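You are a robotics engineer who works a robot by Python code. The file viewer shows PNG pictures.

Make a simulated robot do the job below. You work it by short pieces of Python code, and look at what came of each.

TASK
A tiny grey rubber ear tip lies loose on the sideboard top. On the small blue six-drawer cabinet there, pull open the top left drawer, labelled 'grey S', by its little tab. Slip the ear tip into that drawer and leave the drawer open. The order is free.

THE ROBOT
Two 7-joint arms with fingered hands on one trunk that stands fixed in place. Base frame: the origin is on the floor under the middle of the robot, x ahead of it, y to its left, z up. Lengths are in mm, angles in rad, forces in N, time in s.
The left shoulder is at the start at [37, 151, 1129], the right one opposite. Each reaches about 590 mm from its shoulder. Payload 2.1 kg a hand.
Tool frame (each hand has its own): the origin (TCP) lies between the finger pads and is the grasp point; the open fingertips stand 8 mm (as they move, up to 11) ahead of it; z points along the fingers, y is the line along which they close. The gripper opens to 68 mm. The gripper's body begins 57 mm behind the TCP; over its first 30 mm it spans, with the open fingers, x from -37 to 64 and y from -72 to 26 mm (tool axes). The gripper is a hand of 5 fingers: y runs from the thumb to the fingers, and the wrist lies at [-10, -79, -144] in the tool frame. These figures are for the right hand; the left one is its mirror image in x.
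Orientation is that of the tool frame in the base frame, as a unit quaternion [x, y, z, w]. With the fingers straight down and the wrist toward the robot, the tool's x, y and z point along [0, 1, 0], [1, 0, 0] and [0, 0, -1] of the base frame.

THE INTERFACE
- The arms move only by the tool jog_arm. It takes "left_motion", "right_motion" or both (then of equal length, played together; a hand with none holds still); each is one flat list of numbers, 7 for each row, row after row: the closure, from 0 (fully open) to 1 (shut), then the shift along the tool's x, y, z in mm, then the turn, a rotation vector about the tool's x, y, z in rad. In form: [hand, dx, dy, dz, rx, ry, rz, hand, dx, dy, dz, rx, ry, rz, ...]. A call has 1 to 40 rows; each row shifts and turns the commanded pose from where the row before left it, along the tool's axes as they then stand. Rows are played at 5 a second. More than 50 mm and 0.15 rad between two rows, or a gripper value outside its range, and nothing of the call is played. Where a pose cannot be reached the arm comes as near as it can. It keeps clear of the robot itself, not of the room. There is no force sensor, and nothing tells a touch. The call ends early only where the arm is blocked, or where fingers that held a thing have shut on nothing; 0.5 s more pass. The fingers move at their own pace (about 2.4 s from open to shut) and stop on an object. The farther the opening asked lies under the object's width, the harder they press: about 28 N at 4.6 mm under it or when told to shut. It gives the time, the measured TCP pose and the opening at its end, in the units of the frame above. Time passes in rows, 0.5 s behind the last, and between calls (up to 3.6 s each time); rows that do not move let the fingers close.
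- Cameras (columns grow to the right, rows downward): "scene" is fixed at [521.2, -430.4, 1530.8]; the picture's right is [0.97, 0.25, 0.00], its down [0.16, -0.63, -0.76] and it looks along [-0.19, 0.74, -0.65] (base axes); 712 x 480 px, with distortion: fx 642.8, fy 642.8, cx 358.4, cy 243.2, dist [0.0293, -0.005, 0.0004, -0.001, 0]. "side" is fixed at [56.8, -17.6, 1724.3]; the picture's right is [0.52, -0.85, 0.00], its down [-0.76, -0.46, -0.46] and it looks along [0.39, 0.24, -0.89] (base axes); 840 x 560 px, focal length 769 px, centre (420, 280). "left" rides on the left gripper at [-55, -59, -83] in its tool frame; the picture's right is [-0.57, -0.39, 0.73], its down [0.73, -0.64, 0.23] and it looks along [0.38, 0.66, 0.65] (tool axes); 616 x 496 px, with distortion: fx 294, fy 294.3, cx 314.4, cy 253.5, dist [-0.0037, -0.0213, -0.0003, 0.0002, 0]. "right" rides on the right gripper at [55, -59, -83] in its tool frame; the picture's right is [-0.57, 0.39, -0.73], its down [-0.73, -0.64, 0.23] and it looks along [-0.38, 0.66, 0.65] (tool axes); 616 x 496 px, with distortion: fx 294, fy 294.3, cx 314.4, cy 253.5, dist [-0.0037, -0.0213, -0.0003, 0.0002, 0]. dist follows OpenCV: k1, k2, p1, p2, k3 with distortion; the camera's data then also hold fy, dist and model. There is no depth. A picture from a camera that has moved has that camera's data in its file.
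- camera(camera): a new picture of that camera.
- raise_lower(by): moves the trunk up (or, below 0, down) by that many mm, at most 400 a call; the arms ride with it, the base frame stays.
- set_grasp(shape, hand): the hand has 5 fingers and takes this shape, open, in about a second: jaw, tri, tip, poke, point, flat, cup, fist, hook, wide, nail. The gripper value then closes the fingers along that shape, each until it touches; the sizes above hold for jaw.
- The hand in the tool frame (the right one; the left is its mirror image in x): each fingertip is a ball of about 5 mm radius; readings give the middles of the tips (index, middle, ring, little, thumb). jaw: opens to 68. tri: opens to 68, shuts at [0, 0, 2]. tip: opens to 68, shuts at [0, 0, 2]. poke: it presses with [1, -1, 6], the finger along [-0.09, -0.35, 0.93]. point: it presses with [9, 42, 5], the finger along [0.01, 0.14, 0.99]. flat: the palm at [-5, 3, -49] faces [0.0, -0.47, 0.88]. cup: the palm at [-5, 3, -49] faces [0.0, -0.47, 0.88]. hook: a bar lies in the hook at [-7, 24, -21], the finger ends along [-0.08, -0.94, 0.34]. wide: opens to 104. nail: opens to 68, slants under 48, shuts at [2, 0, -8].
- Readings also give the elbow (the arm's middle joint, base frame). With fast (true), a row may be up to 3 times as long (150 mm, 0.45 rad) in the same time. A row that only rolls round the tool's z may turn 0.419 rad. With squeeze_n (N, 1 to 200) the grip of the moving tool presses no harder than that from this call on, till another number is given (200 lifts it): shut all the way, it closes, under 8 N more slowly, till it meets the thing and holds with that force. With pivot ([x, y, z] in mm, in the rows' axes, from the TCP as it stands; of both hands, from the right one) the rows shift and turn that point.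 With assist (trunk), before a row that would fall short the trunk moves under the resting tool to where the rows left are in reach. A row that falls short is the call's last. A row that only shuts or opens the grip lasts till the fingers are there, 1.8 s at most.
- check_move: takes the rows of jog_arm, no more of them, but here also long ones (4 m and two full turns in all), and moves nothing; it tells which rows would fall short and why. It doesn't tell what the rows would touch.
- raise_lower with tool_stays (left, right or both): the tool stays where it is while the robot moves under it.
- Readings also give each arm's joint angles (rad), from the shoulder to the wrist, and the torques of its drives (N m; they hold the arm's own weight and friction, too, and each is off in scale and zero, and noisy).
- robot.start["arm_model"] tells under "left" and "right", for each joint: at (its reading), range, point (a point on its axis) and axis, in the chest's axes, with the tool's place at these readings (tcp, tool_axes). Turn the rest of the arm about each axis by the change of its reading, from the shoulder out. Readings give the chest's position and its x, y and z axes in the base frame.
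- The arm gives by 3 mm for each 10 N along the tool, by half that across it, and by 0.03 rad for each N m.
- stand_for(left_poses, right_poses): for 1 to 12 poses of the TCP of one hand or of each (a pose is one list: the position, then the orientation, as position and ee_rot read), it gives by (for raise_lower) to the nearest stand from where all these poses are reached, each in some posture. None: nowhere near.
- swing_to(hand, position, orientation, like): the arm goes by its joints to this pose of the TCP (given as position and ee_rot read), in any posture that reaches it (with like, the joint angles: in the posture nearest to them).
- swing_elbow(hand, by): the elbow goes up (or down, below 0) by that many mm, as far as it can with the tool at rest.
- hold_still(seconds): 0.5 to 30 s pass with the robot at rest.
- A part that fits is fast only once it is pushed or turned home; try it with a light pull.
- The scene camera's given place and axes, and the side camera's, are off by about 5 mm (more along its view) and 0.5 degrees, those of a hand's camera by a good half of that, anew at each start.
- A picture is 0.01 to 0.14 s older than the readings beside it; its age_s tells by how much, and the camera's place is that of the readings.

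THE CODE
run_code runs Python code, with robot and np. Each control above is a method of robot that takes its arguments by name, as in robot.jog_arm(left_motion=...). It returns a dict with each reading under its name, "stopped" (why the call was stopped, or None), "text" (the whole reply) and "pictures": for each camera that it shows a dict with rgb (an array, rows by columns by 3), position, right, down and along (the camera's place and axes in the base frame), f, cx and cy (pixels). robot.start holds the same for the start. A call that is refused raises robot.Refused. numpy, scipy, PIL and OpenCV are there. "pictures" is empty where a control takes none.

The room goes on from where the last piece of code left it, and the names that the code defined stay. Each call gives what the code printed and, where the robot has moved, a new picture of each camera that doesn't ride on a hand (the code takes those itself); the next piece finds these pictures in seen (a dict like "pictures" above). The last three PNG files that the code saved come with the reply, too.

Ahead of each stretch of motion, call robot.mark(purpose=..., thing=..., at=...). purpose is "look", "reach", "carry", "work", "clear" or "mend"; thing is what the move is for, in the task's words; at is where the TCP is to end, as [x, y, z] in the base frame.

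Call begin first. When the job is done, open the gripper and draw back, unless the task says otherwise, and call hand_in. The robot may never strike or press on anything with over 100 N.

Request:
begin()

```text
The code runs in /workdir/runs/start0.
time_s: 0.0
left_position: [303.0, 241.4, 1201.6]
left_ee_rot: [0.707, 0.707, 0.0, 0.0]
left_opening: 67.8
left_shape: jaw
left_fingertips: [[-4.3, 38.6, 1.6], [7.0, 39.0, 2.9], [17.8, 39.4, 0.0], [28.7, 36.7, -12.4], [-0.1, -38.4, 0.9]]
left_joint angles: [1.962, 1.103, -0.845, 1.799, 1.513, -2.018, 0.628]
left_joint torques: [5.01, -1.72, 2.05, -0.29, -0.11, 0.18, -0.02]
left_elbow: [141.2, 337.1, 1180.1]
right_position: [413.8, -41.8, 1143.1]
right_ee_rot: [0.707, 0.707, -0.001, 0.0]
right_opening: 68.1
right_shape: jaw
right_fingertips: [[4.4, 38.1, 1.9], [-6.8, 38.9, 3.6], [-17.6, 39.1, 0.0], [-27.8, 37.2, -11.8], [-0.1, -39.0, 0.8]]
right_joint angles: [1.698, 0.251, -0.866, 1.461, 0.887, -1.948, 0.86]
right_joint torques: [5.78, -0.05, 2.16, 0.32, -0.15, 0.18, 0.04]
right_elbow: [250.5, -184.6, 1159.7]
trunk travel left (down, up): [-369.0, 534.0]
chest position: [21.6, 2.0, 1129.9]
chest axes: [[0.9968, -0.0001, -0.0796], [0.0, 1.0, -0.0013], [0.0796, 0.0013, 0.9968]]
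at 0 s; pictures: scene, side
```

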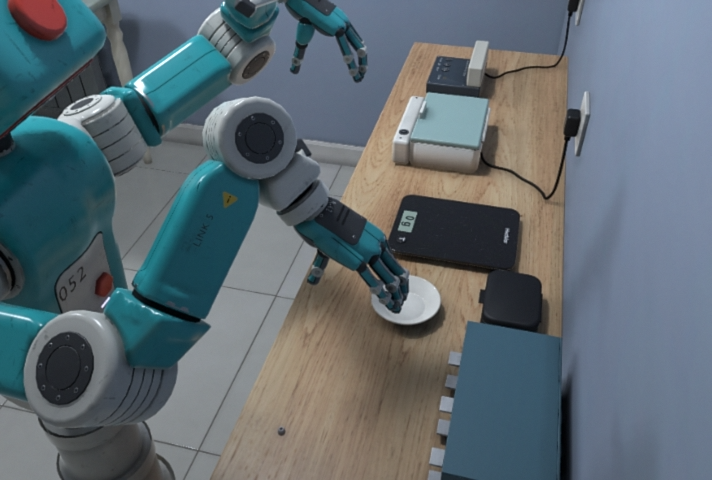

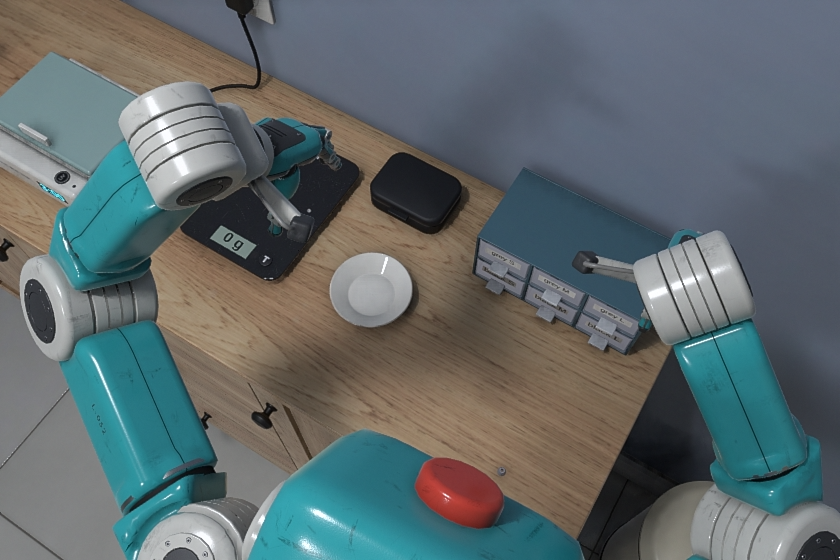

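```python
import numpy as np, cv2, json
from PIL import Image
print(robot.start.keys())
for k,v in robot.start.items():
    if k not in ('pictures','text'): print(k, v)
pics={}
for c in ['scene','side','left','right']:
    r=robot.camera(camera=c)
    p=r['pictures'][c]
    pics[c]=p
    print(c,{k:v for k,v in p.items() if k!='rgb'})
    Image.fromarray(p['rgb']).save(f'p0_{c}.png')
```

```text
dict_keys(['stopped', 'text', 'time_s', 'left_position', 'left_ee_rot', 'left_opening', 'left_shape', 'left_fingertips', 'left_joint angles', 'left_joint torques', 'left_elbow', 'right_position', 'right_ee_rot', 'right_opening', 'right_shape', 'right_fingertips', 'right_joint angles', 'right_joint torques', 'right_elbow', 'trunk travel left (down, up)', 'chest position', 'chest axes', 'pictures', 'arm_model'])
stopped None
time_s 0.0
left_position [303.0, 241.4, 1201.6]
left_ee_rot [0.707, 0.707, 0.0, 0.0]
left_opening 67.8
left_shape jaw
left_fingertips [[-4.3, 38.6, 1.6], [7.0, 39.0, 2.9], [17.8, 39.4, 0.0], [28.7, 36.7, -12.4], [-0.1, -38.4, 0.9]]
left_joint angles [1.962, 1.103, -0.845, 1.799, 1.513, -2.018, 0.628]
left_joint torques [5.01, -1.72, 2.05, -0.29, -0.11, 0.18, -0.02]
left_elbow [141.2, 337.1, 1180.1]
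right_position [413.8, -41.8, 1143.1]
right_ee_rot [0.707, 0.707, -0.001, 0.0]
right_opening 68.1
right_shape jaw
right_fingertips [[4.4, 38.1, 1.9], [-6.8, 38.9, 3.6], [-17.6, 39.1, 0.0], [-27.8, 37.2, -11.8], [-0.1, -39.0, 0.8]]
right_joint angles [1.698, 0.251, -0.866, 1.461, 0.887, -1.948, 0.86]
right_joint torques [5.78, -0.05, 2.16, 0.32, -0.15, 0.18, 0.04]
right_elbow [250.5, -184.6, 1159.7]
trunk travel left (down, up) [-369.0, 534.0]
chest position [21.6, 2.0, 1129.9]
chest axes [[0.9968, -0.0001, -0.0796], [0.0, 1.0, -0.0013], [0.0796, 0.0013, 0.9968]]
arm_model {'left': {'at': [1.96158, 1.1027, -0.84456, 1.79978, 1.5132, -2.0176, 0.62849], 'range': [[-1.15192, 2.96706], [-0.40143, 2.56563], [-2.56563, 2.56563], [0.03491, 2.51327], [-2.86234, 2.86234], [-2.00713, 2.00713], [-3.00197, 3.00197]], 'point': [[15.0, 90.2, 0.1], [15.0, 149.4, 0.2], [42.3, 207.8, 11.6], [115.1, 335.7, 60.4], [144.0, 321.4, 121.8], [179.1, 248.5, 232.4], [215.8, 248.6, 191.4]], 'axis': [[0.0001, -1.0, -0.0013], [-0.3849, -0.0012, 0.923], [-0.4163, -0.8923, -0.1748], [0.8348, -0.2989, -0.4624], [-0.2564, 0.5322, -0.8069], [-0.4383, -0.808, -0.3936], [-0.6661, -0.002, 0.7458]], 'slides': [False, False, False, False, False, False, False], 'tcp': [270.0, 238.9, 95.6], 'tool_axes': [[-0.0002, 1.0, 0.0025], [0.9965, -0.0001, 0.0831], [0.0831, 0.0025, -0.9965]]}, 'right': {'at': [1.69855, 0.25203, -0.86516, 1.46119, 0.88715, -1.94726, 0.86062], 'range': [[-1.15192, 2.96706], [-0.40143, 2.56563], [-2.56563, 2.56563], [0.03491, 2.51327], [-2.86234, 2.86234], [-2.00713, 2.00713], [-3.00197, 3.00197]], 'point': [[15.0, -93.1, -0.1], [15.0, -152.3, -0.2], [77.9, -168.7, 8.1], [227.3, -188.1, 44.5], [264.6, -151.0, 89.7], [293.0, -54.4, 182.7], [329.6, -54.3, 141.7]], 'axis': [[0.0001, -1.0, -0.0013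], [0.1317, 0.0013, -0.9913], [0.96, -0.2494, 0.1272], [-0.2605, -0.6291, 0.7324], [0.2071, 0.7046, 0.6788], [0.5666, -0.652, 0.5039], [0.6656, 0.0016, -0.7463]], 'slides': [False, False, False, False, False, False, False], 'tcp': [383.8, -44.2, 45.9], 'tool_axes': [[-0.001, 1.0, 0.0013], [0.9966, 0.0009, 0.0825], [0.0825, 0.0013, -0.9966]]}}
scene {'position': array([ 521.2, -430.4, 1530.8]), 'right': array([0.9684, 0.2494, 0.    ]), 'down': array([ 0.1613, -0.6263, -0.7627]), 'along': array([-0.1902,  0.7386, -0.6468]), 'f': 642.8, 'cx': 358.4, 'cy': 243.2, 'fy': 642.8, 'dist': array([ 0.0293, -0.005 ,  0.0004, -0.001 ,  0.    ]), 'model': 'radial', 'age_s': 0.06}
side {'position': array([  56.8,  -17.6, 1724.3]), 'right': array([ 0.5195, -0.8545,  0.    ]), 'down': array([-0.7593, -0.4617, -0.4585]), 'along': array([ 0.3918,  0.2382, -0.8887]), 'f': 769.3, 'cx': 420.0, 'cy': 280.0, 'age_s': 0.071}
left {'position': array([ 246. ,  187.2, 1285.7]), 'right': array([-0.3875, -0.5662, -0.7275]), 'down': array([-0.6422,  0.732 , -0.2276]), 'along': array([ 0.6613,  0.3791, -0.6472]), 'f': 294.0, 'cx': 314.4, 'cy': 253.5, 'fy': 294.3, 'dist': array([-0.0037, -0.0213, -0.0003,  0.0002,  0.    ]), 'model': 'radial', 'age_s': 0.037}
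right {'position': array([ 355.3,   14.9, 1227.2]), 'right': array([ 0.3881, -0.5654,  0.7278]), 'down': array([-0.6405, -0.7332, -0.2281]), 'along': array([ 0.6626, -0.3777, -0.6468]), 'f': 294.0, 'cx': 314.4, 'cy': 253.5, 'fy': 294.3, 'dist': array([-0.0037, -0.0213, -0.0003,  0.0002,  0.    ]), 'model': 'radial', 'age_s': 0.034}
at 0 s; pictures: p0_side.png, p0_left.png, p0_right.png
```

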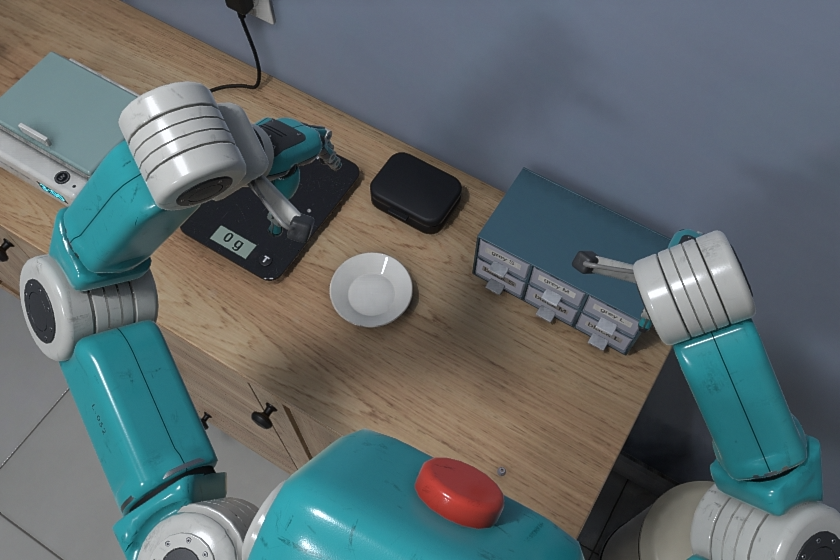

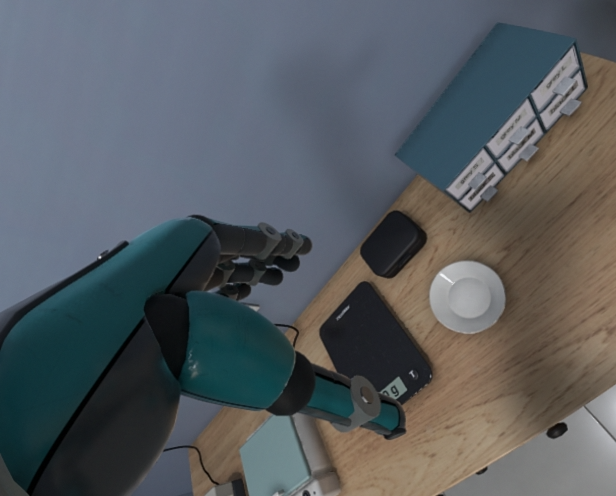

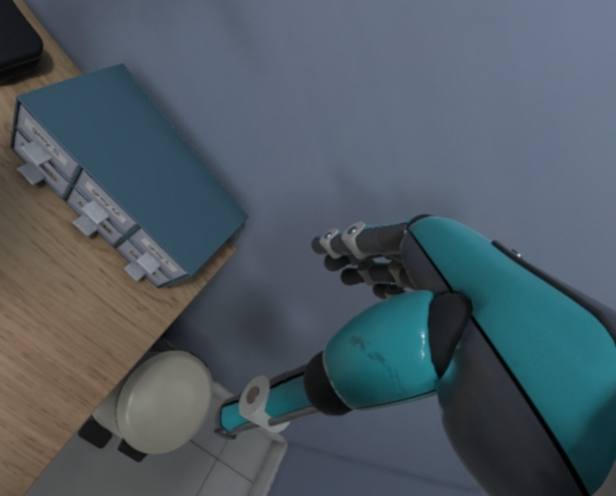

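```python
def crop(p,box,s,name):
    im=Image.fromarray(p['rgb'] if isinstance(p,dict) else p).crop(box)
    im=im.resize((im.width*s,im.height*s),Image.BICUBIC); im.save(name)
crop(pics['side'],(460,220,660,370),6,'a.png')
crop(pics['scene'],(400,310,580,480),6,'b.png')
crop(pics['right'],(0,80,200,300),5,'c.png')
```

```text
at 0 s; pictures: a.png, b.png, c.png
```

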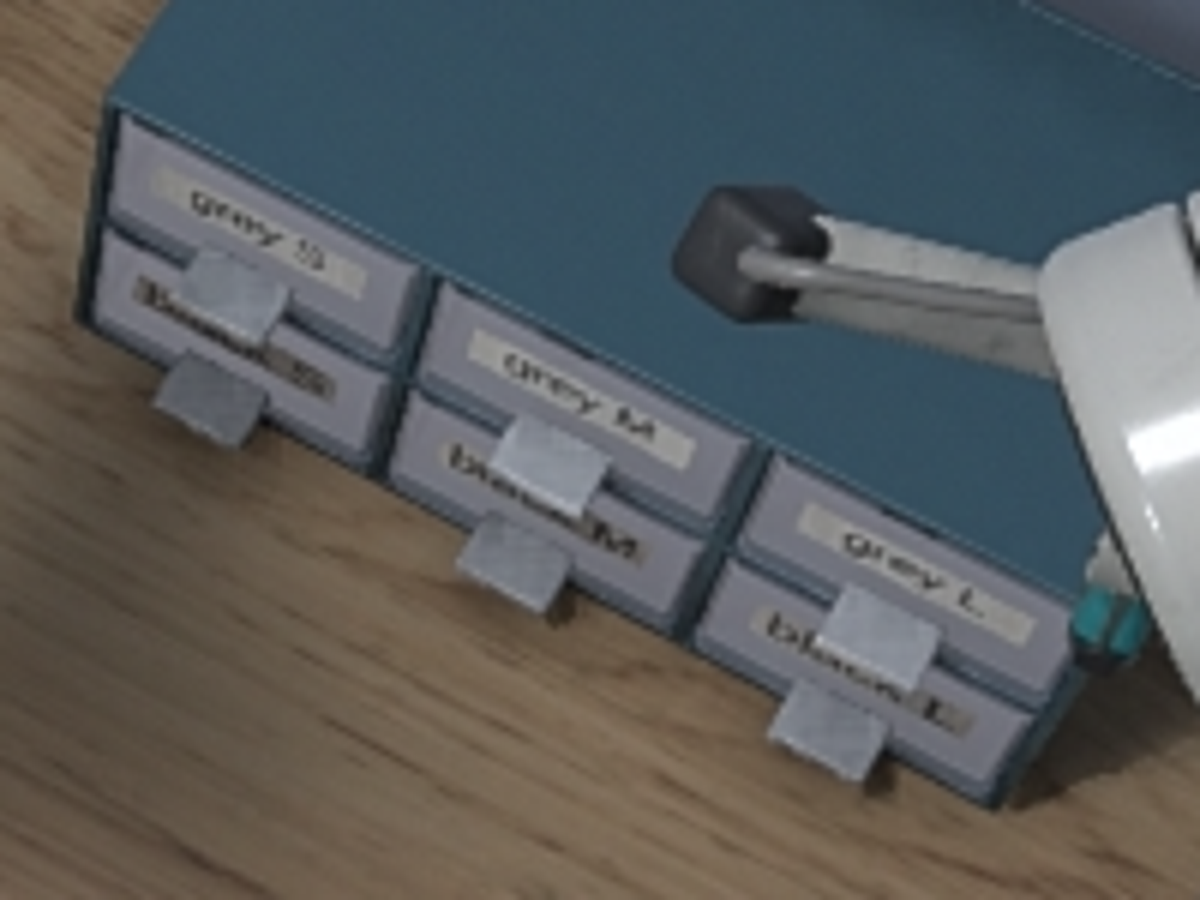

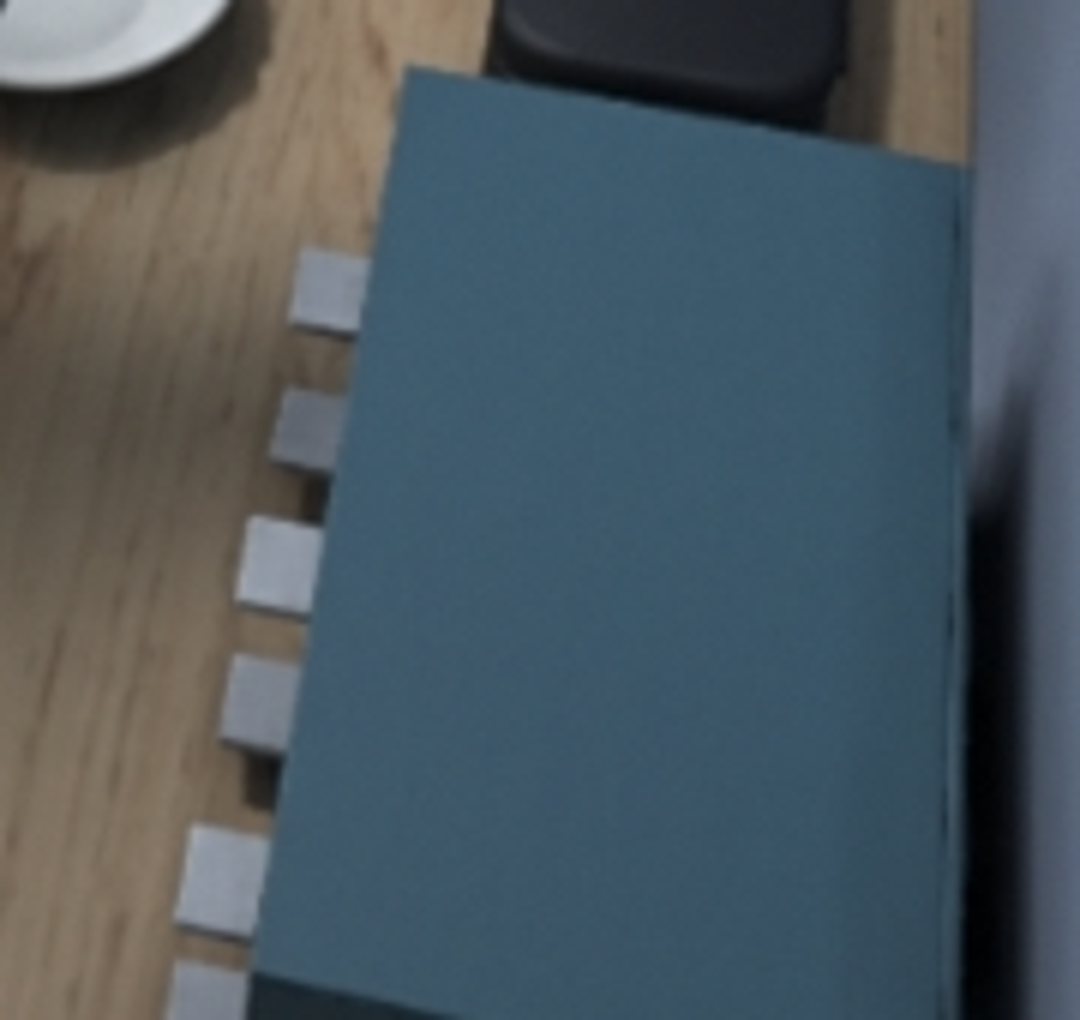

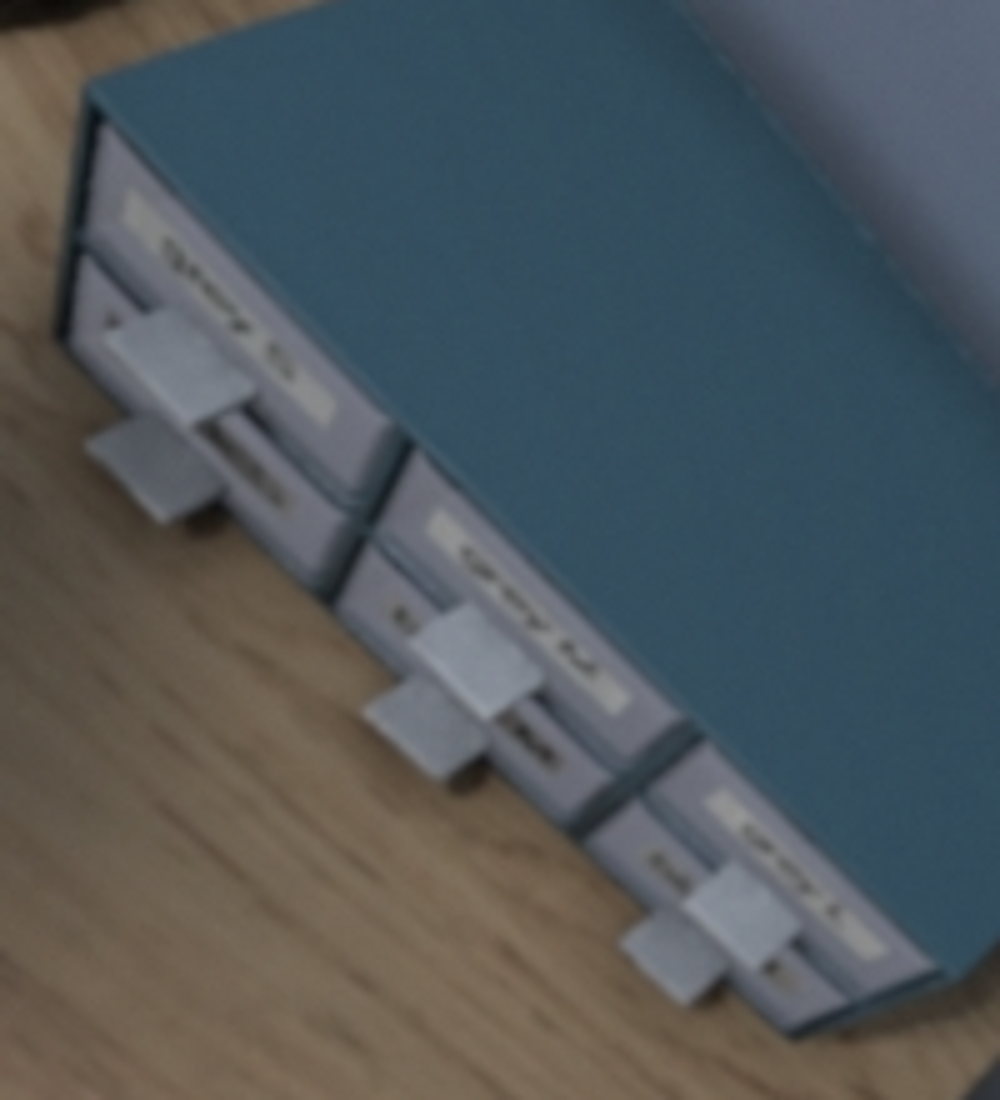

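```python
crop(pics['left'],(390,10,610,230),5,'a.png')
crop(pics['scene'],(266,416,296,446),24,'b.png')
crop(pics['side'],(487,455,517,485),24,'c.png')
```

```text
at 0 s; pictures: a.png, b.png, c.png
```

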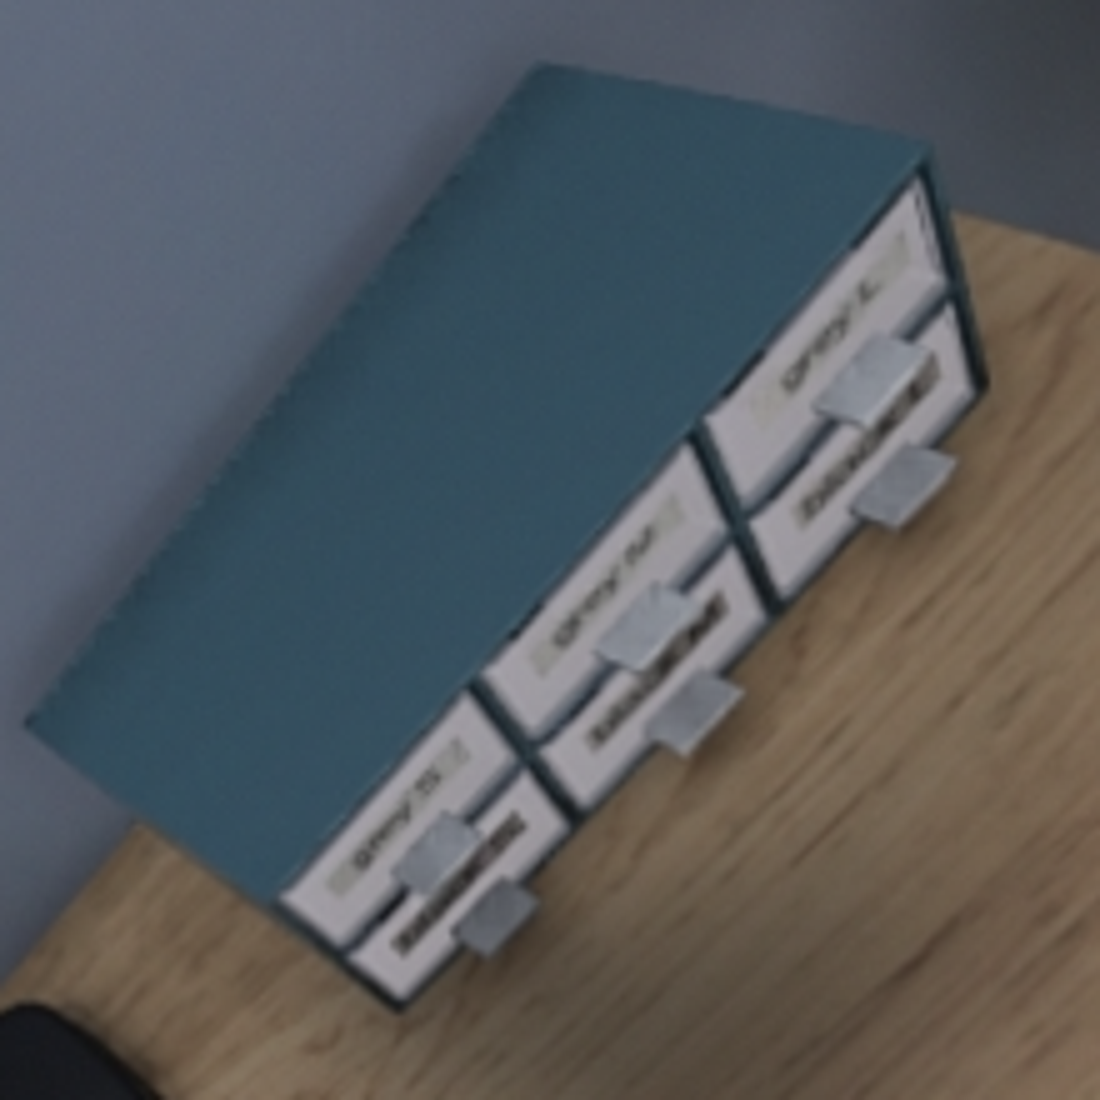

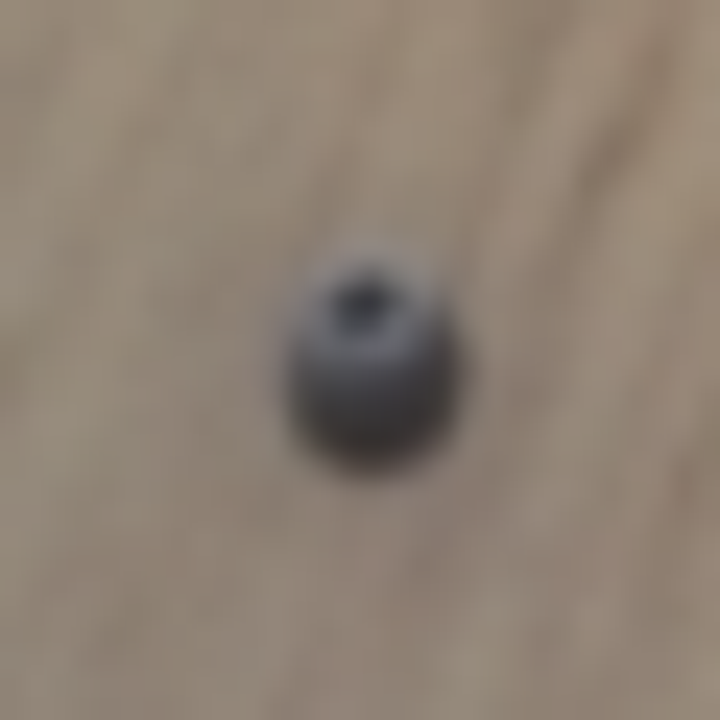

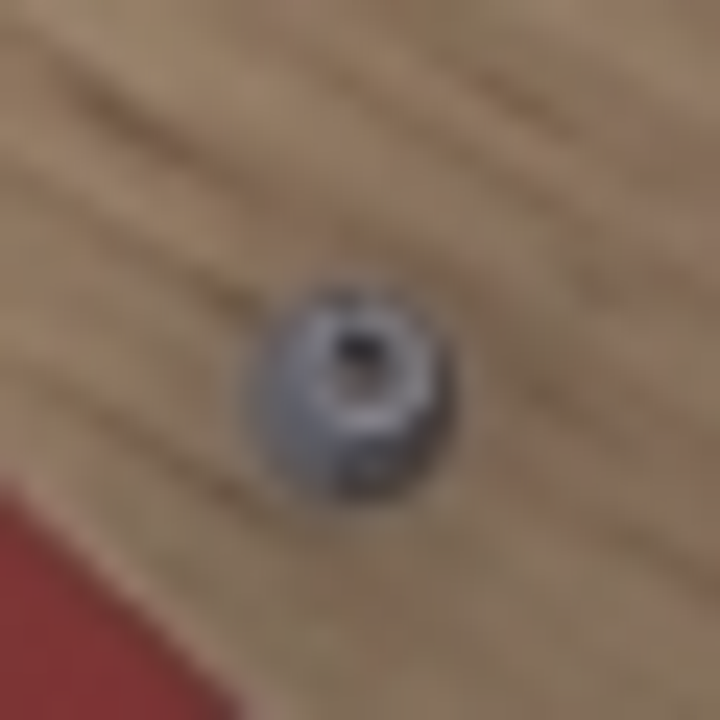

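```python
from scipy.spatial.transform import Rotation as Rot
def Kd(p):
    K=np.array([[p['f'],0,p['cx']],[0,p.get('fy',p['f']),p['cy']],[0,0,1.]])
    d=np.array(p.get('dist',np.zeros(5)),float)
    return K,d
def Rc(p): return np.array([p['right'],p['down'],p['along']],float)
def ray(p,uv):
    K,d=Kd(p)
    n=cv2.undistortPoints(np.array([[uv]],float),K,d)[0,0]
    v=Rc(p).T@np.array([n[0],n[1],1.]); return np.array(p['position'],float),v/np.linalg.norm(v)
def proj(p,X):
    K,d=Kd(p); X=np.atleast_2d(np.array(X,float))
    Xc=(X-p['position'])@Rc(p).T
    return cv2.projectPoints(Xc,np.zeros(3),np.zeros(3),K,d)[0][:,0]
def tri(obs):
    A=np.zeros((3,3));b=np.zeros(3);rs=[]
    for p,uv in obs:
        o,v=ray(p,uv);M=np.eye(3)-np.outer(v,v);A+=M;b+=M@o;rs.append((o,M))
    X=np.linalg.solve(A,b)
    return X,[round(float(np.linalg.norm(M@(X-o))),1) for o,M in rs]
def onz(p,uv,z):
    o,v=ray(p,uv);return o+v*(z-o[2])/v[2]
def cp(off,s,xy): return (off[0]+xy[0]/s-0.5, off[1]+xy[1]/s-0.5)
S=lambda x,y:(pics['side'],cp((460,220),6,(x,y)))
C=lambda x,y:(pics['scene'],cp((400,310),6,(x,y)))
Rr=lambda x,y:(pics['right'],cp((0,80),5,(x,y)))
L=lambda x,y:(pics['left'],cp((390,10),5,(x,y)))
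pts={
'topFL':[S(108,97),C(407,67),Rr(88,88),L(272,900)],
'topFR':[C(250,972),Rr(958,978),L(930,148)],
'botFL':[S(76,320),Rr(55,340),L(400,1013)],
'botFR':[S(997,808),Rr(793,1040),L(990,385)],
'tabS_fl':[S(176,295),C(302,248),Rr(106,340),L(427,897)],
'tabS_fr':[S(258,340),C(290,323),Rr(186,421),L(481,843)],
'tabS_bl':[S(205,248),Rr(163,307),L(393,872)],
'tabS_br':[S(290,291),Rr(255,385),L(445,812)],
'tabM_fl':[S(490,463),C(249,516),Rr(410,643),L(639,672)],
'tabM_fr':[S(579,515),C(236,603),Rr(486,716),L(697,610)],
'tabL_fl':[S(818,637),C(192,824),Rr(685,903),L(866,425)],
'tabL_fr':[S(910,689),C(175,921),Rr(757,965),L(932,355)],
'tabS2_fl':[S(152,402),C(286,388),Rr(86,446),L(487,957)],
'tabS2_fr':[S(238,448),C(271,461),Rr(163,522),L(538,905)],
'tabM2_fl':[S(456,563),C(233,654),Rr(363,712),L(686,756)],
'tabM2_fr':[S(543,613),C(220,738),Rr(441,781),L(744,693)],
'tip_top':[(pics['scene'],cp((266,416),24,(365,302))),(pics['side'],cp((487,455),24,(364,365)))],
}
np.set_printoptions(precision=2,suppress=True)
P={}
for k,o in pts.items():
    X,r=tri(o);P[k]=X;print(k,X,r)
```

```text
topFL [513.21 175.92 895.51] [0.5, 2.2, 2.7, 1.6]
topFR [512.7  -51.59 896.46] [2.6, 2.7, 1.1]
botFL [509.19 175.22 802.5 ] [0.5, 1.0, 1.1]
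botFR [508.65 -50.65 803.37] [1.3, 1.6, 1.3]
tabS_fl [497.2  148.41 860.42] [0.9, 1.9, 2.8, 1.0]
tabS_fr [497.75 128.81 858.3 ] [1.0, 1.7, 2.9, 1.1]
tabS_bl [505.26 147.2  869.42] [1.2, 1.5, 1.6]
tabS_br [506.56 126.97 869.1 ] [1.2, 0.6, 1.1]
tabM_fl [496.44  72.71 860.97] [0.5, 2.4, 2.7, 1.3]
tabM_fr [497.09  52.38 858.67] [1.4, 2.4, 2.9, 1.6]
tabL_fl [496.2   -2.51 861.17] [0.8, 3.1, 2.9, 1.3]
tabL_fr [496.36 -23.47 860.41] [1.3, 3.2, 2.1, 1.5]
tabS2_fl [497.15 149.1  809.75] [0.7, 2.8, 3.1, 1.5]
tabS2_fr [497.21 128.19 809.12] [1.2, 2.4, 3.1, 1.2]
tabM2_fl [496.45  73.47 810.4 ] [0.7, 3.0, 2.9, 1.1]
tabM2_fr [496.73  51.89 810.13] [1.2, 3.4, 2.6, 1.3]
tip_top [298.92  15.33 798.14] [2.7, 2.7]
at 0 s; pictures: none, as the robot has not moved
```

```python
# average several frames for less grain
def avgpic(c,n=6):
    acc=None
    for i in range(n):
        p=robot.camera(camera=c)['pictures'][c]
        acc=p['rgb'].astype(float) if acc is None else acc+p['rgb']
    q=dict(p);q['rgb']=np.clip(acc/n+.5,0,255).astype(np.uint8);return q
A0={c:avgpic(c) for c in ['scene','side','left','right']}
print([np.abs(A0[c]['rgb'].astype(float)-pics[c]['rgb']).mean() for c in A0])
def ortho(p,z,x0,x1,y0,y1,s):
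    # picture rows: x decreasing; cols: y decreasing
    xs=np.arange(x1,x0,-1/s);ys=np.arange(y1,y0,-1/s)
    X,Y=np.meshgrid(xs,ys,indexing='ij')
    Pw=np.stack([X.ravel(),Y.ravel(),np.full(X.size,z)],1)
    Xc=(Pw-p['position'])@Rc(p).T
    K,d=Kd(p)
    x=Xc[:,0]/Xc[:,2];y=Xc[:,1]/Xc[:,2];r2=x*x+y*y
    k=1+d[0]*r2+d[1]*r2**2
    u=K[0,0]*(x*k+2*d[2]*x*y+d[3]*(r2+2*x*x))+K[0,2];v=K[1,1]*(y*k+d[2]*(r2+2*y*y)+2*d[3]*x*y)+K[1,2]
    bad=(Xc[:,2]<=0)|(r2>2.6);u[bad]=-10
    return cv2.remap(p['rgb'],u.reshape(X.shape).astype(np.float32),v.reshape(X.shape).astype(np.float32),cv2.INTER_CUBIC)
ims=[ortho(A0[c],792,220,660,-150,650,1.2) for c in A0]
Image.fromarray(np.vstack([np.hstack(ims[:2]),np.hstack(ims[2:])])).save('a.png')
```

```text
[np.float64(0.6779231039325843), np.float64(0.6202430555555556), np.float64(2.796236777335568), np.float64(3.988829466904064)]
at 0 s; pictures: a.png
```

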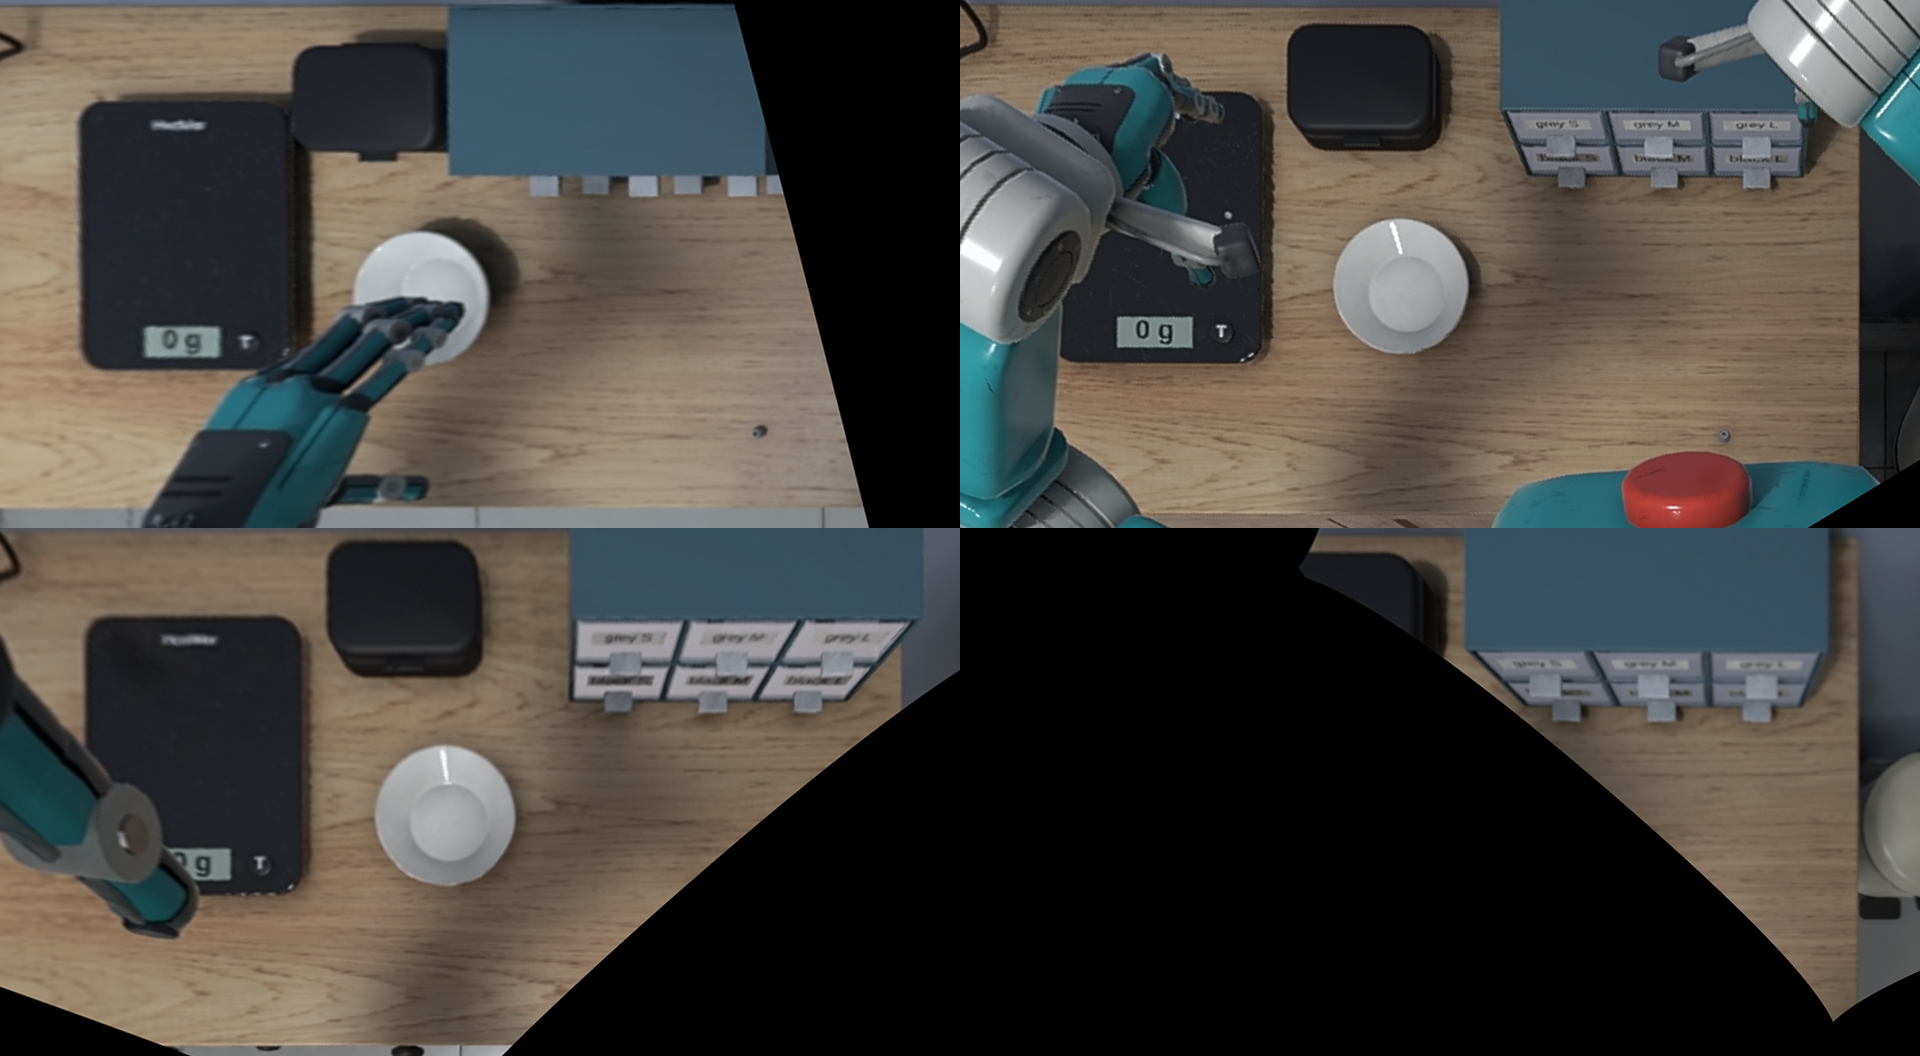

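```python
from scipy.optimize import least_squares
def hp(im):
    g=np.log(cv2.cvtColor(im,cv2.COLOR_RGB2GRAY).astype(np.float32)+5)
    return cv2.GaussianBlur(g,(0,0),1.5)-cv2.GaussianBlur(g,(0,0),6)
def woodmask(im):
    f=im.astype(float);m=(f[...,0]>f[...,2]*1.12)&(f[...,0]>50)&(f[...,0]<f[...,1]*1.5)
    return cv2.erode(m.astype(np.uint8),np.ones((15,15),np.uint8))
def match_plane(pa,pb,z,box,s=1.5,W=36,Sr=18,step=30,thr=0.6):
    x0,x1,y0,y1=box
    ia=ortho(pa,z,*box,s);ib=ortho(pb,z,*box,s)
    ha,hb=hp(ia),hp(ib);ma,mb=woodmask(ia),woodmask(ib)
    out=[]
    for r in range(W+Sr,ia.shape[0]-W-Sr,step):
        for c in range(W+Sr,ia.shape[1]-W-Sr,step):
            if ma[r-W:r+W,c-W:c+W].mean()<0.995 or mb[r-W:r+W,c-W:c+W].mean()<0.995: continue
            m=cv2.matchTemplate(hb[r-W-Sr:r+W+Sr+1,c-W-Sr:c+W+Sr+1],ha[r-W:r+W+1,c-W:c+W+1],cv2.TM_CCOEFF_NORMED)
            _,mx,_,(j,i)=cv2.minMaxLoc(m)
            if mx<thr or i in(0,2*Sr) or j in (0,2*Sr): continue
            di=0.5*(m[i-1,j]-m[i+1,j])/(m[i-1,j]-2*mx+m[i+1,j]);dj=0.5*(m[i,j-1]-m[i,j+1])/(m[i,j-1]-2*mx+m[i,j+1])
            Xa=np.array([x1-r/s,y1-c/s,z]);Xb=np.array([x1-(r+i+di-Sr)/s,y1-(c+j+dj-Sr)/s,z])
            out.append((proj(pa,Xa)[0],proj(pb,Xb)[0],Xa,Xb-Xa,mx))
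    return out
box=(230,660,-110,800)
M={}
for a,b in [('side','scene'),('side','left'),('side','right'),('scene','left'),('scene','right'),('left','right')]:
    M[a,b]=match_plane(A0[a],A0[b],792,box)
    print(a,b,len(M[a,b]))
    for m in M[a,b][::max(1,len(M[a,b])//10)]: print('   ',m[2],m[3],round(m[4],2))
```

```text
side scene 94
    [604. 764. 792.] [-1.61 -3.26  0.  ] 0.85
    [464.  24. 792.] [3.59 3.93 0.  ] 0.95
    [444.  24. 792.] [3.83 3.29 0.  ] 0.97
    [424.  24. 792.] [4.03 3.2  0.  ] 0.96
    [404.  24. 792.] [4.18 3.04 0.  ] 0.95
    [384.  24. 792.] [4.34 2.77 0.  ] 0.93
    [364.  64. 792.] [4.31 2.29 0.  ] 0.93
    [344. 124. 792.] [4.51 1.72 0.  ] 0.95
    [324. 224. 792.] [ 4.12 -0.05  0.  ] 0.95
    [304. 284. 792.] [ 4.07 -1.2   0.  ] 0.96
    [304. 104. 792.] [5.06 1.62 0.  ] 0.92
side left 89
    [624. 424. 792.] [1.49 2.71 0.  ] 0.81
    [464. 144. 792.] [ 1.24 -1.29  0.  ] 0.96
    [444. 164. 792.] [ 0.84 -1.3   0.  ] 0.96
    [424. 164. 792.] [ 0.58 -1.46  0.  ] 0.97
    [404. 144. 792.] [ 0.61 -1.72  0.  ] 0.97
    [364. 164. 792.] [ 0.03 -1.73  0.  ] 0.95
    [324. 424. 792.] [-2.28  0.36  0.  ] 0.93
    [324. 264. 792.] [-1.22 -1.31  0.  ] 0.97
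    [304. 404. 792.] [-2.47 -0.55  0.  ] 0.97
    [304. 244. 792.] [-1.28 -1.57  0.  ] 0.98
    [284. 384. 792.] [-2.34 -0.93  0.  ] 0.96
    [284. 224. 792.] [-1.15 -0.3   0.  ] 0.87
side right 28
    [464.  64. 792.] [-2.22  1.67  0.  ] 0.95
    [464.  24. 792.] [-2.17  1.29  0.  ] 0.97
    [464. -16. 792.] [-2.17  1.05  0.  ] 0.97
    [464. -56. 792.] [-2.12  0.69  0.  ] 0.97
    [444.  24. 792.] [-2.33  1.13  0.  ] 0.95
    [444. -16. 792.] [-2.28  0.87  0.  ] 0.96
    [444. -56. 792.] [-2.22  0.46  0.  ] 0.96
    [424.   4. 792.] [-2.55  1.26  0.  ] 0.97
    [424. -36. 792.] [-2.54  1.05  0.  ] 0.96
    [404.   4. 792.] [-2.68  0.4   0.  ] 0.92
    [404. -36. 792.] [-2.67  0.9   0.  ] 0.97
    [384. -16. 792.] [-2.8  -0.31  0.  ] 0.89
    [384. -56. 792.] [-2.83  0.68  0.  ] 0.97
    [364. -56. 792.] [-2.99  0.61  0.  ] 0.96
scene left 66
    [624. 584. 792.] [1.   4.78 0.  ] 0.88
    [624. 464. 792.] [1.51 1.82 0.  ] 0.8
    [464. 104. 792.] [-1.71 -4.37  0.  ] 0.94
    [444. 164. 792.] [-2.34 -3.24  0.  ] 0.93
    [444.  44. 792.] [-2.11  4.78  0.  ] 0.64
    [424.  84. 792.] [-2.71 -4.93  0.  ] 0.98
    [404. 104. 792.] [-2.9  -4.75  0.  ] 0.95
    [364. 164. 792.] [-3.85 -2.88  0.  ] 0.9
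    [344. 164. 792.] [-4.45 -0.26  0.  ] 0.67
    [324. 224. 792.] [-5.16 -1.66  0.  ] 0.94
    [304. 244. 792.] [-5.74 -1.3   0.  ] 0.94
scene right 6
    [464.  64. 792.] [-5.68 -1.49  0.  ] 0.95
    [464.  44. 792.] [-5.81 -1.9   0.  ] 0.96
    [464.  24. 792.] [-5.87 -2.2   0.  ] 0.85
    [444.  44. 792.] [-6.11 -2.1   0.  ] 0.97
    [444.  24. 792.] [-6.22 -2.28  0.  ] 0.97
    [424.  24. 792.] [-6.62 -2.26  0.  ] 0.93
left right 4
    [464.  64. 792.] [-4.01  3.4   0.  ] 0.98
    [464.  44. 792.] [-4.09  3.53  0.  ] 0.98
    [464.  24. 792.] [-4.24  3.6   0.  ] 0.97
    [444.  44. 792.] [-3.98  3.07  0.  ] 0.89
at 0 s; pictures: none, as the robot has not moved
```

```python
cams=['scene','side','left','right']
def adj(p,d):
    q=dict(p);R=Rc(p)@Rot.from_rotvec(d[3:6]).as_matrix().T
    # orthonormalise
    u,_,vt=np.linalg.svd(R);R=u@vt
    q['position']=np.array(p['position'])+d[:3];q['right'],q['down'],q['along']=R;return q
name={id(pics[c]):c for c in cams}
keys=list(pts)
def resid(v,show=False):
    Q={c:adj(A0[c],v[6*i:6*i+6]) for i,c in enumerate(cams)}
    zt=v[24];X=v[25:].reshape(-1,3);r=[]
    for i,c in enumerate(cams):
        sp,sa=(4,0.007) if i<2 else (2.2,0.004)
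        r+=list(v[6*i:6*i+3]/sp)+list(v[6*i+3:6*i+6]/sa)
    for k,x in zip(keys,X):
        for p,uv in pts[k]:
            r+=list((proj(Q[name[id(p)]],x)[0]-uv)/0.5)
    r.append((X[keys.index('botFL')][2]-zt)/1);r.append((X[keys.index('botFR')][2]-zt)/1)
    for (a,b),ms in M.items():
        for m in ms[::2]:
            if m[4]<0.9: continue
            d=onz(Q[a],m[0],zt)-onz(Q[b],m[1],zt);r+=[d[0]/0.4,d[1]/1.0]
    if show: return Q,zt,X
    return np.array(r)
v0=np.r_[np.zeros(24),792,np.array([P[k] for k in keys]).ravel()]
sol=least_squares(resid,v0,loss='soft_l1',x_scale=np.r_[np.tile([1,1,1,.002,.002,.002],4),np.ones(len(v0)-24)])
Q,zt,X=resid(sol.x,True)
print(sol.cost,len(sol.fun),zt);print(sol.x[:24].reshape(4,6)*[1,1,1,57.3,57.3,57.3])
for k,x in zip(keys,X): print(k,x,[np.round(proj(Q[name[id(p)]],x)[0]-uv,1) for p,uv in pts[k]])
cov=np.linalg.inv(sol.jac.T@sol.jac);print(np.sqrt(np.diag(cov))[24:31])
st=robot.start
def toolR(r,h): return Rot.from_quat(r[h+'_ee_rot']).as_matrix()
def tipsW(r,h): return np.array(r[h+'_position'])+np.array(r[h+'_fingertips'])@toolR(r,h).T
def overlay(p,box,s,W,name,rad=None,col=(255,0,0)):
    im=np.array(Image.fromarray(p['rgb']).crop(box).resize(((box[2]-box[0])*s,(box[3]-box[1])*s),Image.BICUBIC))
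    for w in np.atleast_2d(W):
        u=(proj(p,w)[0]+.5-box[:2])*s
        cv2.circle(im,tuple(np.round(u).astype(int)),2,col,-1)
        if rad: cv2.circle(im,tuple(np.round(u).astype(int)),int(rad*p['f']/np.dot(w-p['position'],p['along'])*s),col,1)
    if name: Image.fromarray(im).save(name)
    return im
overlay(Q['scene'],(280,30,430,330),4,np.vstack([tipsW(st,'right'),tipsW(st,'left')]),'a.png',5)
overlay(Q['right'],(190,200,430,460),4,tipsW(st,'right'),'b.png',5)
overlay(Q['left'],(190,200,430,460),4,tipsW(st,'left'),'c.png',5)
```

```text
24.61355669347501 404 802.544187372008
[[-1.09 -0.91  7.32 -0.04  0.46  0.01]
 [-1.36  1.4  -4.55 -0.14 -0.25  0.24]
 [ 0.53  0.03 -1.28 -0.11  0.04 -0.13]
 [ 0.2  -0.16  1.06 -0.09 -0.13  0.14]]
topFL [508.56 174.05 902.99] [array([0.3, 0.1]), array([-0.4,  0.2]), array([-0., -0.]), array([-0.7,  0.1])]
topFR [508.86 -50.64 901.66] [array([0.1, 0. ]), array([-0.3, -0. ]), array([ 0. , -0.2])]
botFL [509.35 174.82 802.76] [array([0.2, 0.2]), array([ 0.1, -0. ]), array([-0.1,  0.3])]
botFR [509.49 -50.9  803.31] [array([-0. ,  0.4]), array([0.4, 0.4]), array([-0.7,  0.5])]
tabS_fl [492.78 146.68 868.42] [array([-0.2,  0.2]), array([0.2, 0.2]), array([-0.1, -0.4]), array([ 0.4, -0.4])]
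tabS_fr [493.44 127.64 866.1 ] [array([-0.5,  0.2]), array([ 0.5, -0.3]), array([0.1, 0.2]), array([ 0.1, -0.2])]
tabS_bl [504.56 146.77 870.96] [array([-0.4,  0. ]), array([ 0.2, -0.2]), array([ 0.4, -0. ])]
tabS_br [506.3  126.66 870.4 ] [array([ 0.1, -0.6]), array([-0.2,  0.5]), array([-0.2,  0. ])]
tabM_fl [492.4   72.23 868.27] [array([0. , 0.4]), array([0.3, 0. ]), array([-0.2, -0.4]), array([ 0.2, -0.2])]
tabM_fr [493.09  52.31 865.7 ] [array([-0.5, -0.2]), array([ 0.4, -0.1]), array([0.2, 0.1]), array([0.5, 0. ])]
tabL_fl [492.5   -1.99 867.72] [array([-0.2,  0.4]), array([0.1, 0. ]), array([ 0. , -0.2]), array([ 0. , -0.2])]
tabL_fr [492.78 -22.78 866.88] [array([0.1, 0.1]), array([ 0.1, -0. ]), array([-0.3,  0.5]), array([-0.5, -0.2])]
tabS2_fl [492.69 147.28 818.45] [array([0.2, 0.2]), array([-0.1,  0. ]), array([ 0. , -0.3]), array([0.1, 0.1])]
tabS2_fr [492.8  126.77 817.64] [array([-0.5,  0.1]), array([ 0.3, -0.1]), array([ 0.1, -0.1]), array([ 0.4, -0.1])]
tabM2_fl [492.32  72.73 818.56] [array([-0.2,  0.6]), array([0.1, 0. ]), array([-0. , -0.2]), array([-0.1, -0.5])]
tabM2_fr [492.78  51.5  818.  ] [array([0., 0.]), array([0. , 0.1]), array([-0.3, -0.1]), array([-0. , -0.3])]
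tip_top [294.97  13.15 811.58] [array([ 0., -0.]), array([0., 0.])]
[3.51 2.2  2.04 3.13 2.16 1.85 3.09]
at 0 s; pictures: a.png, b.png, c.png
```

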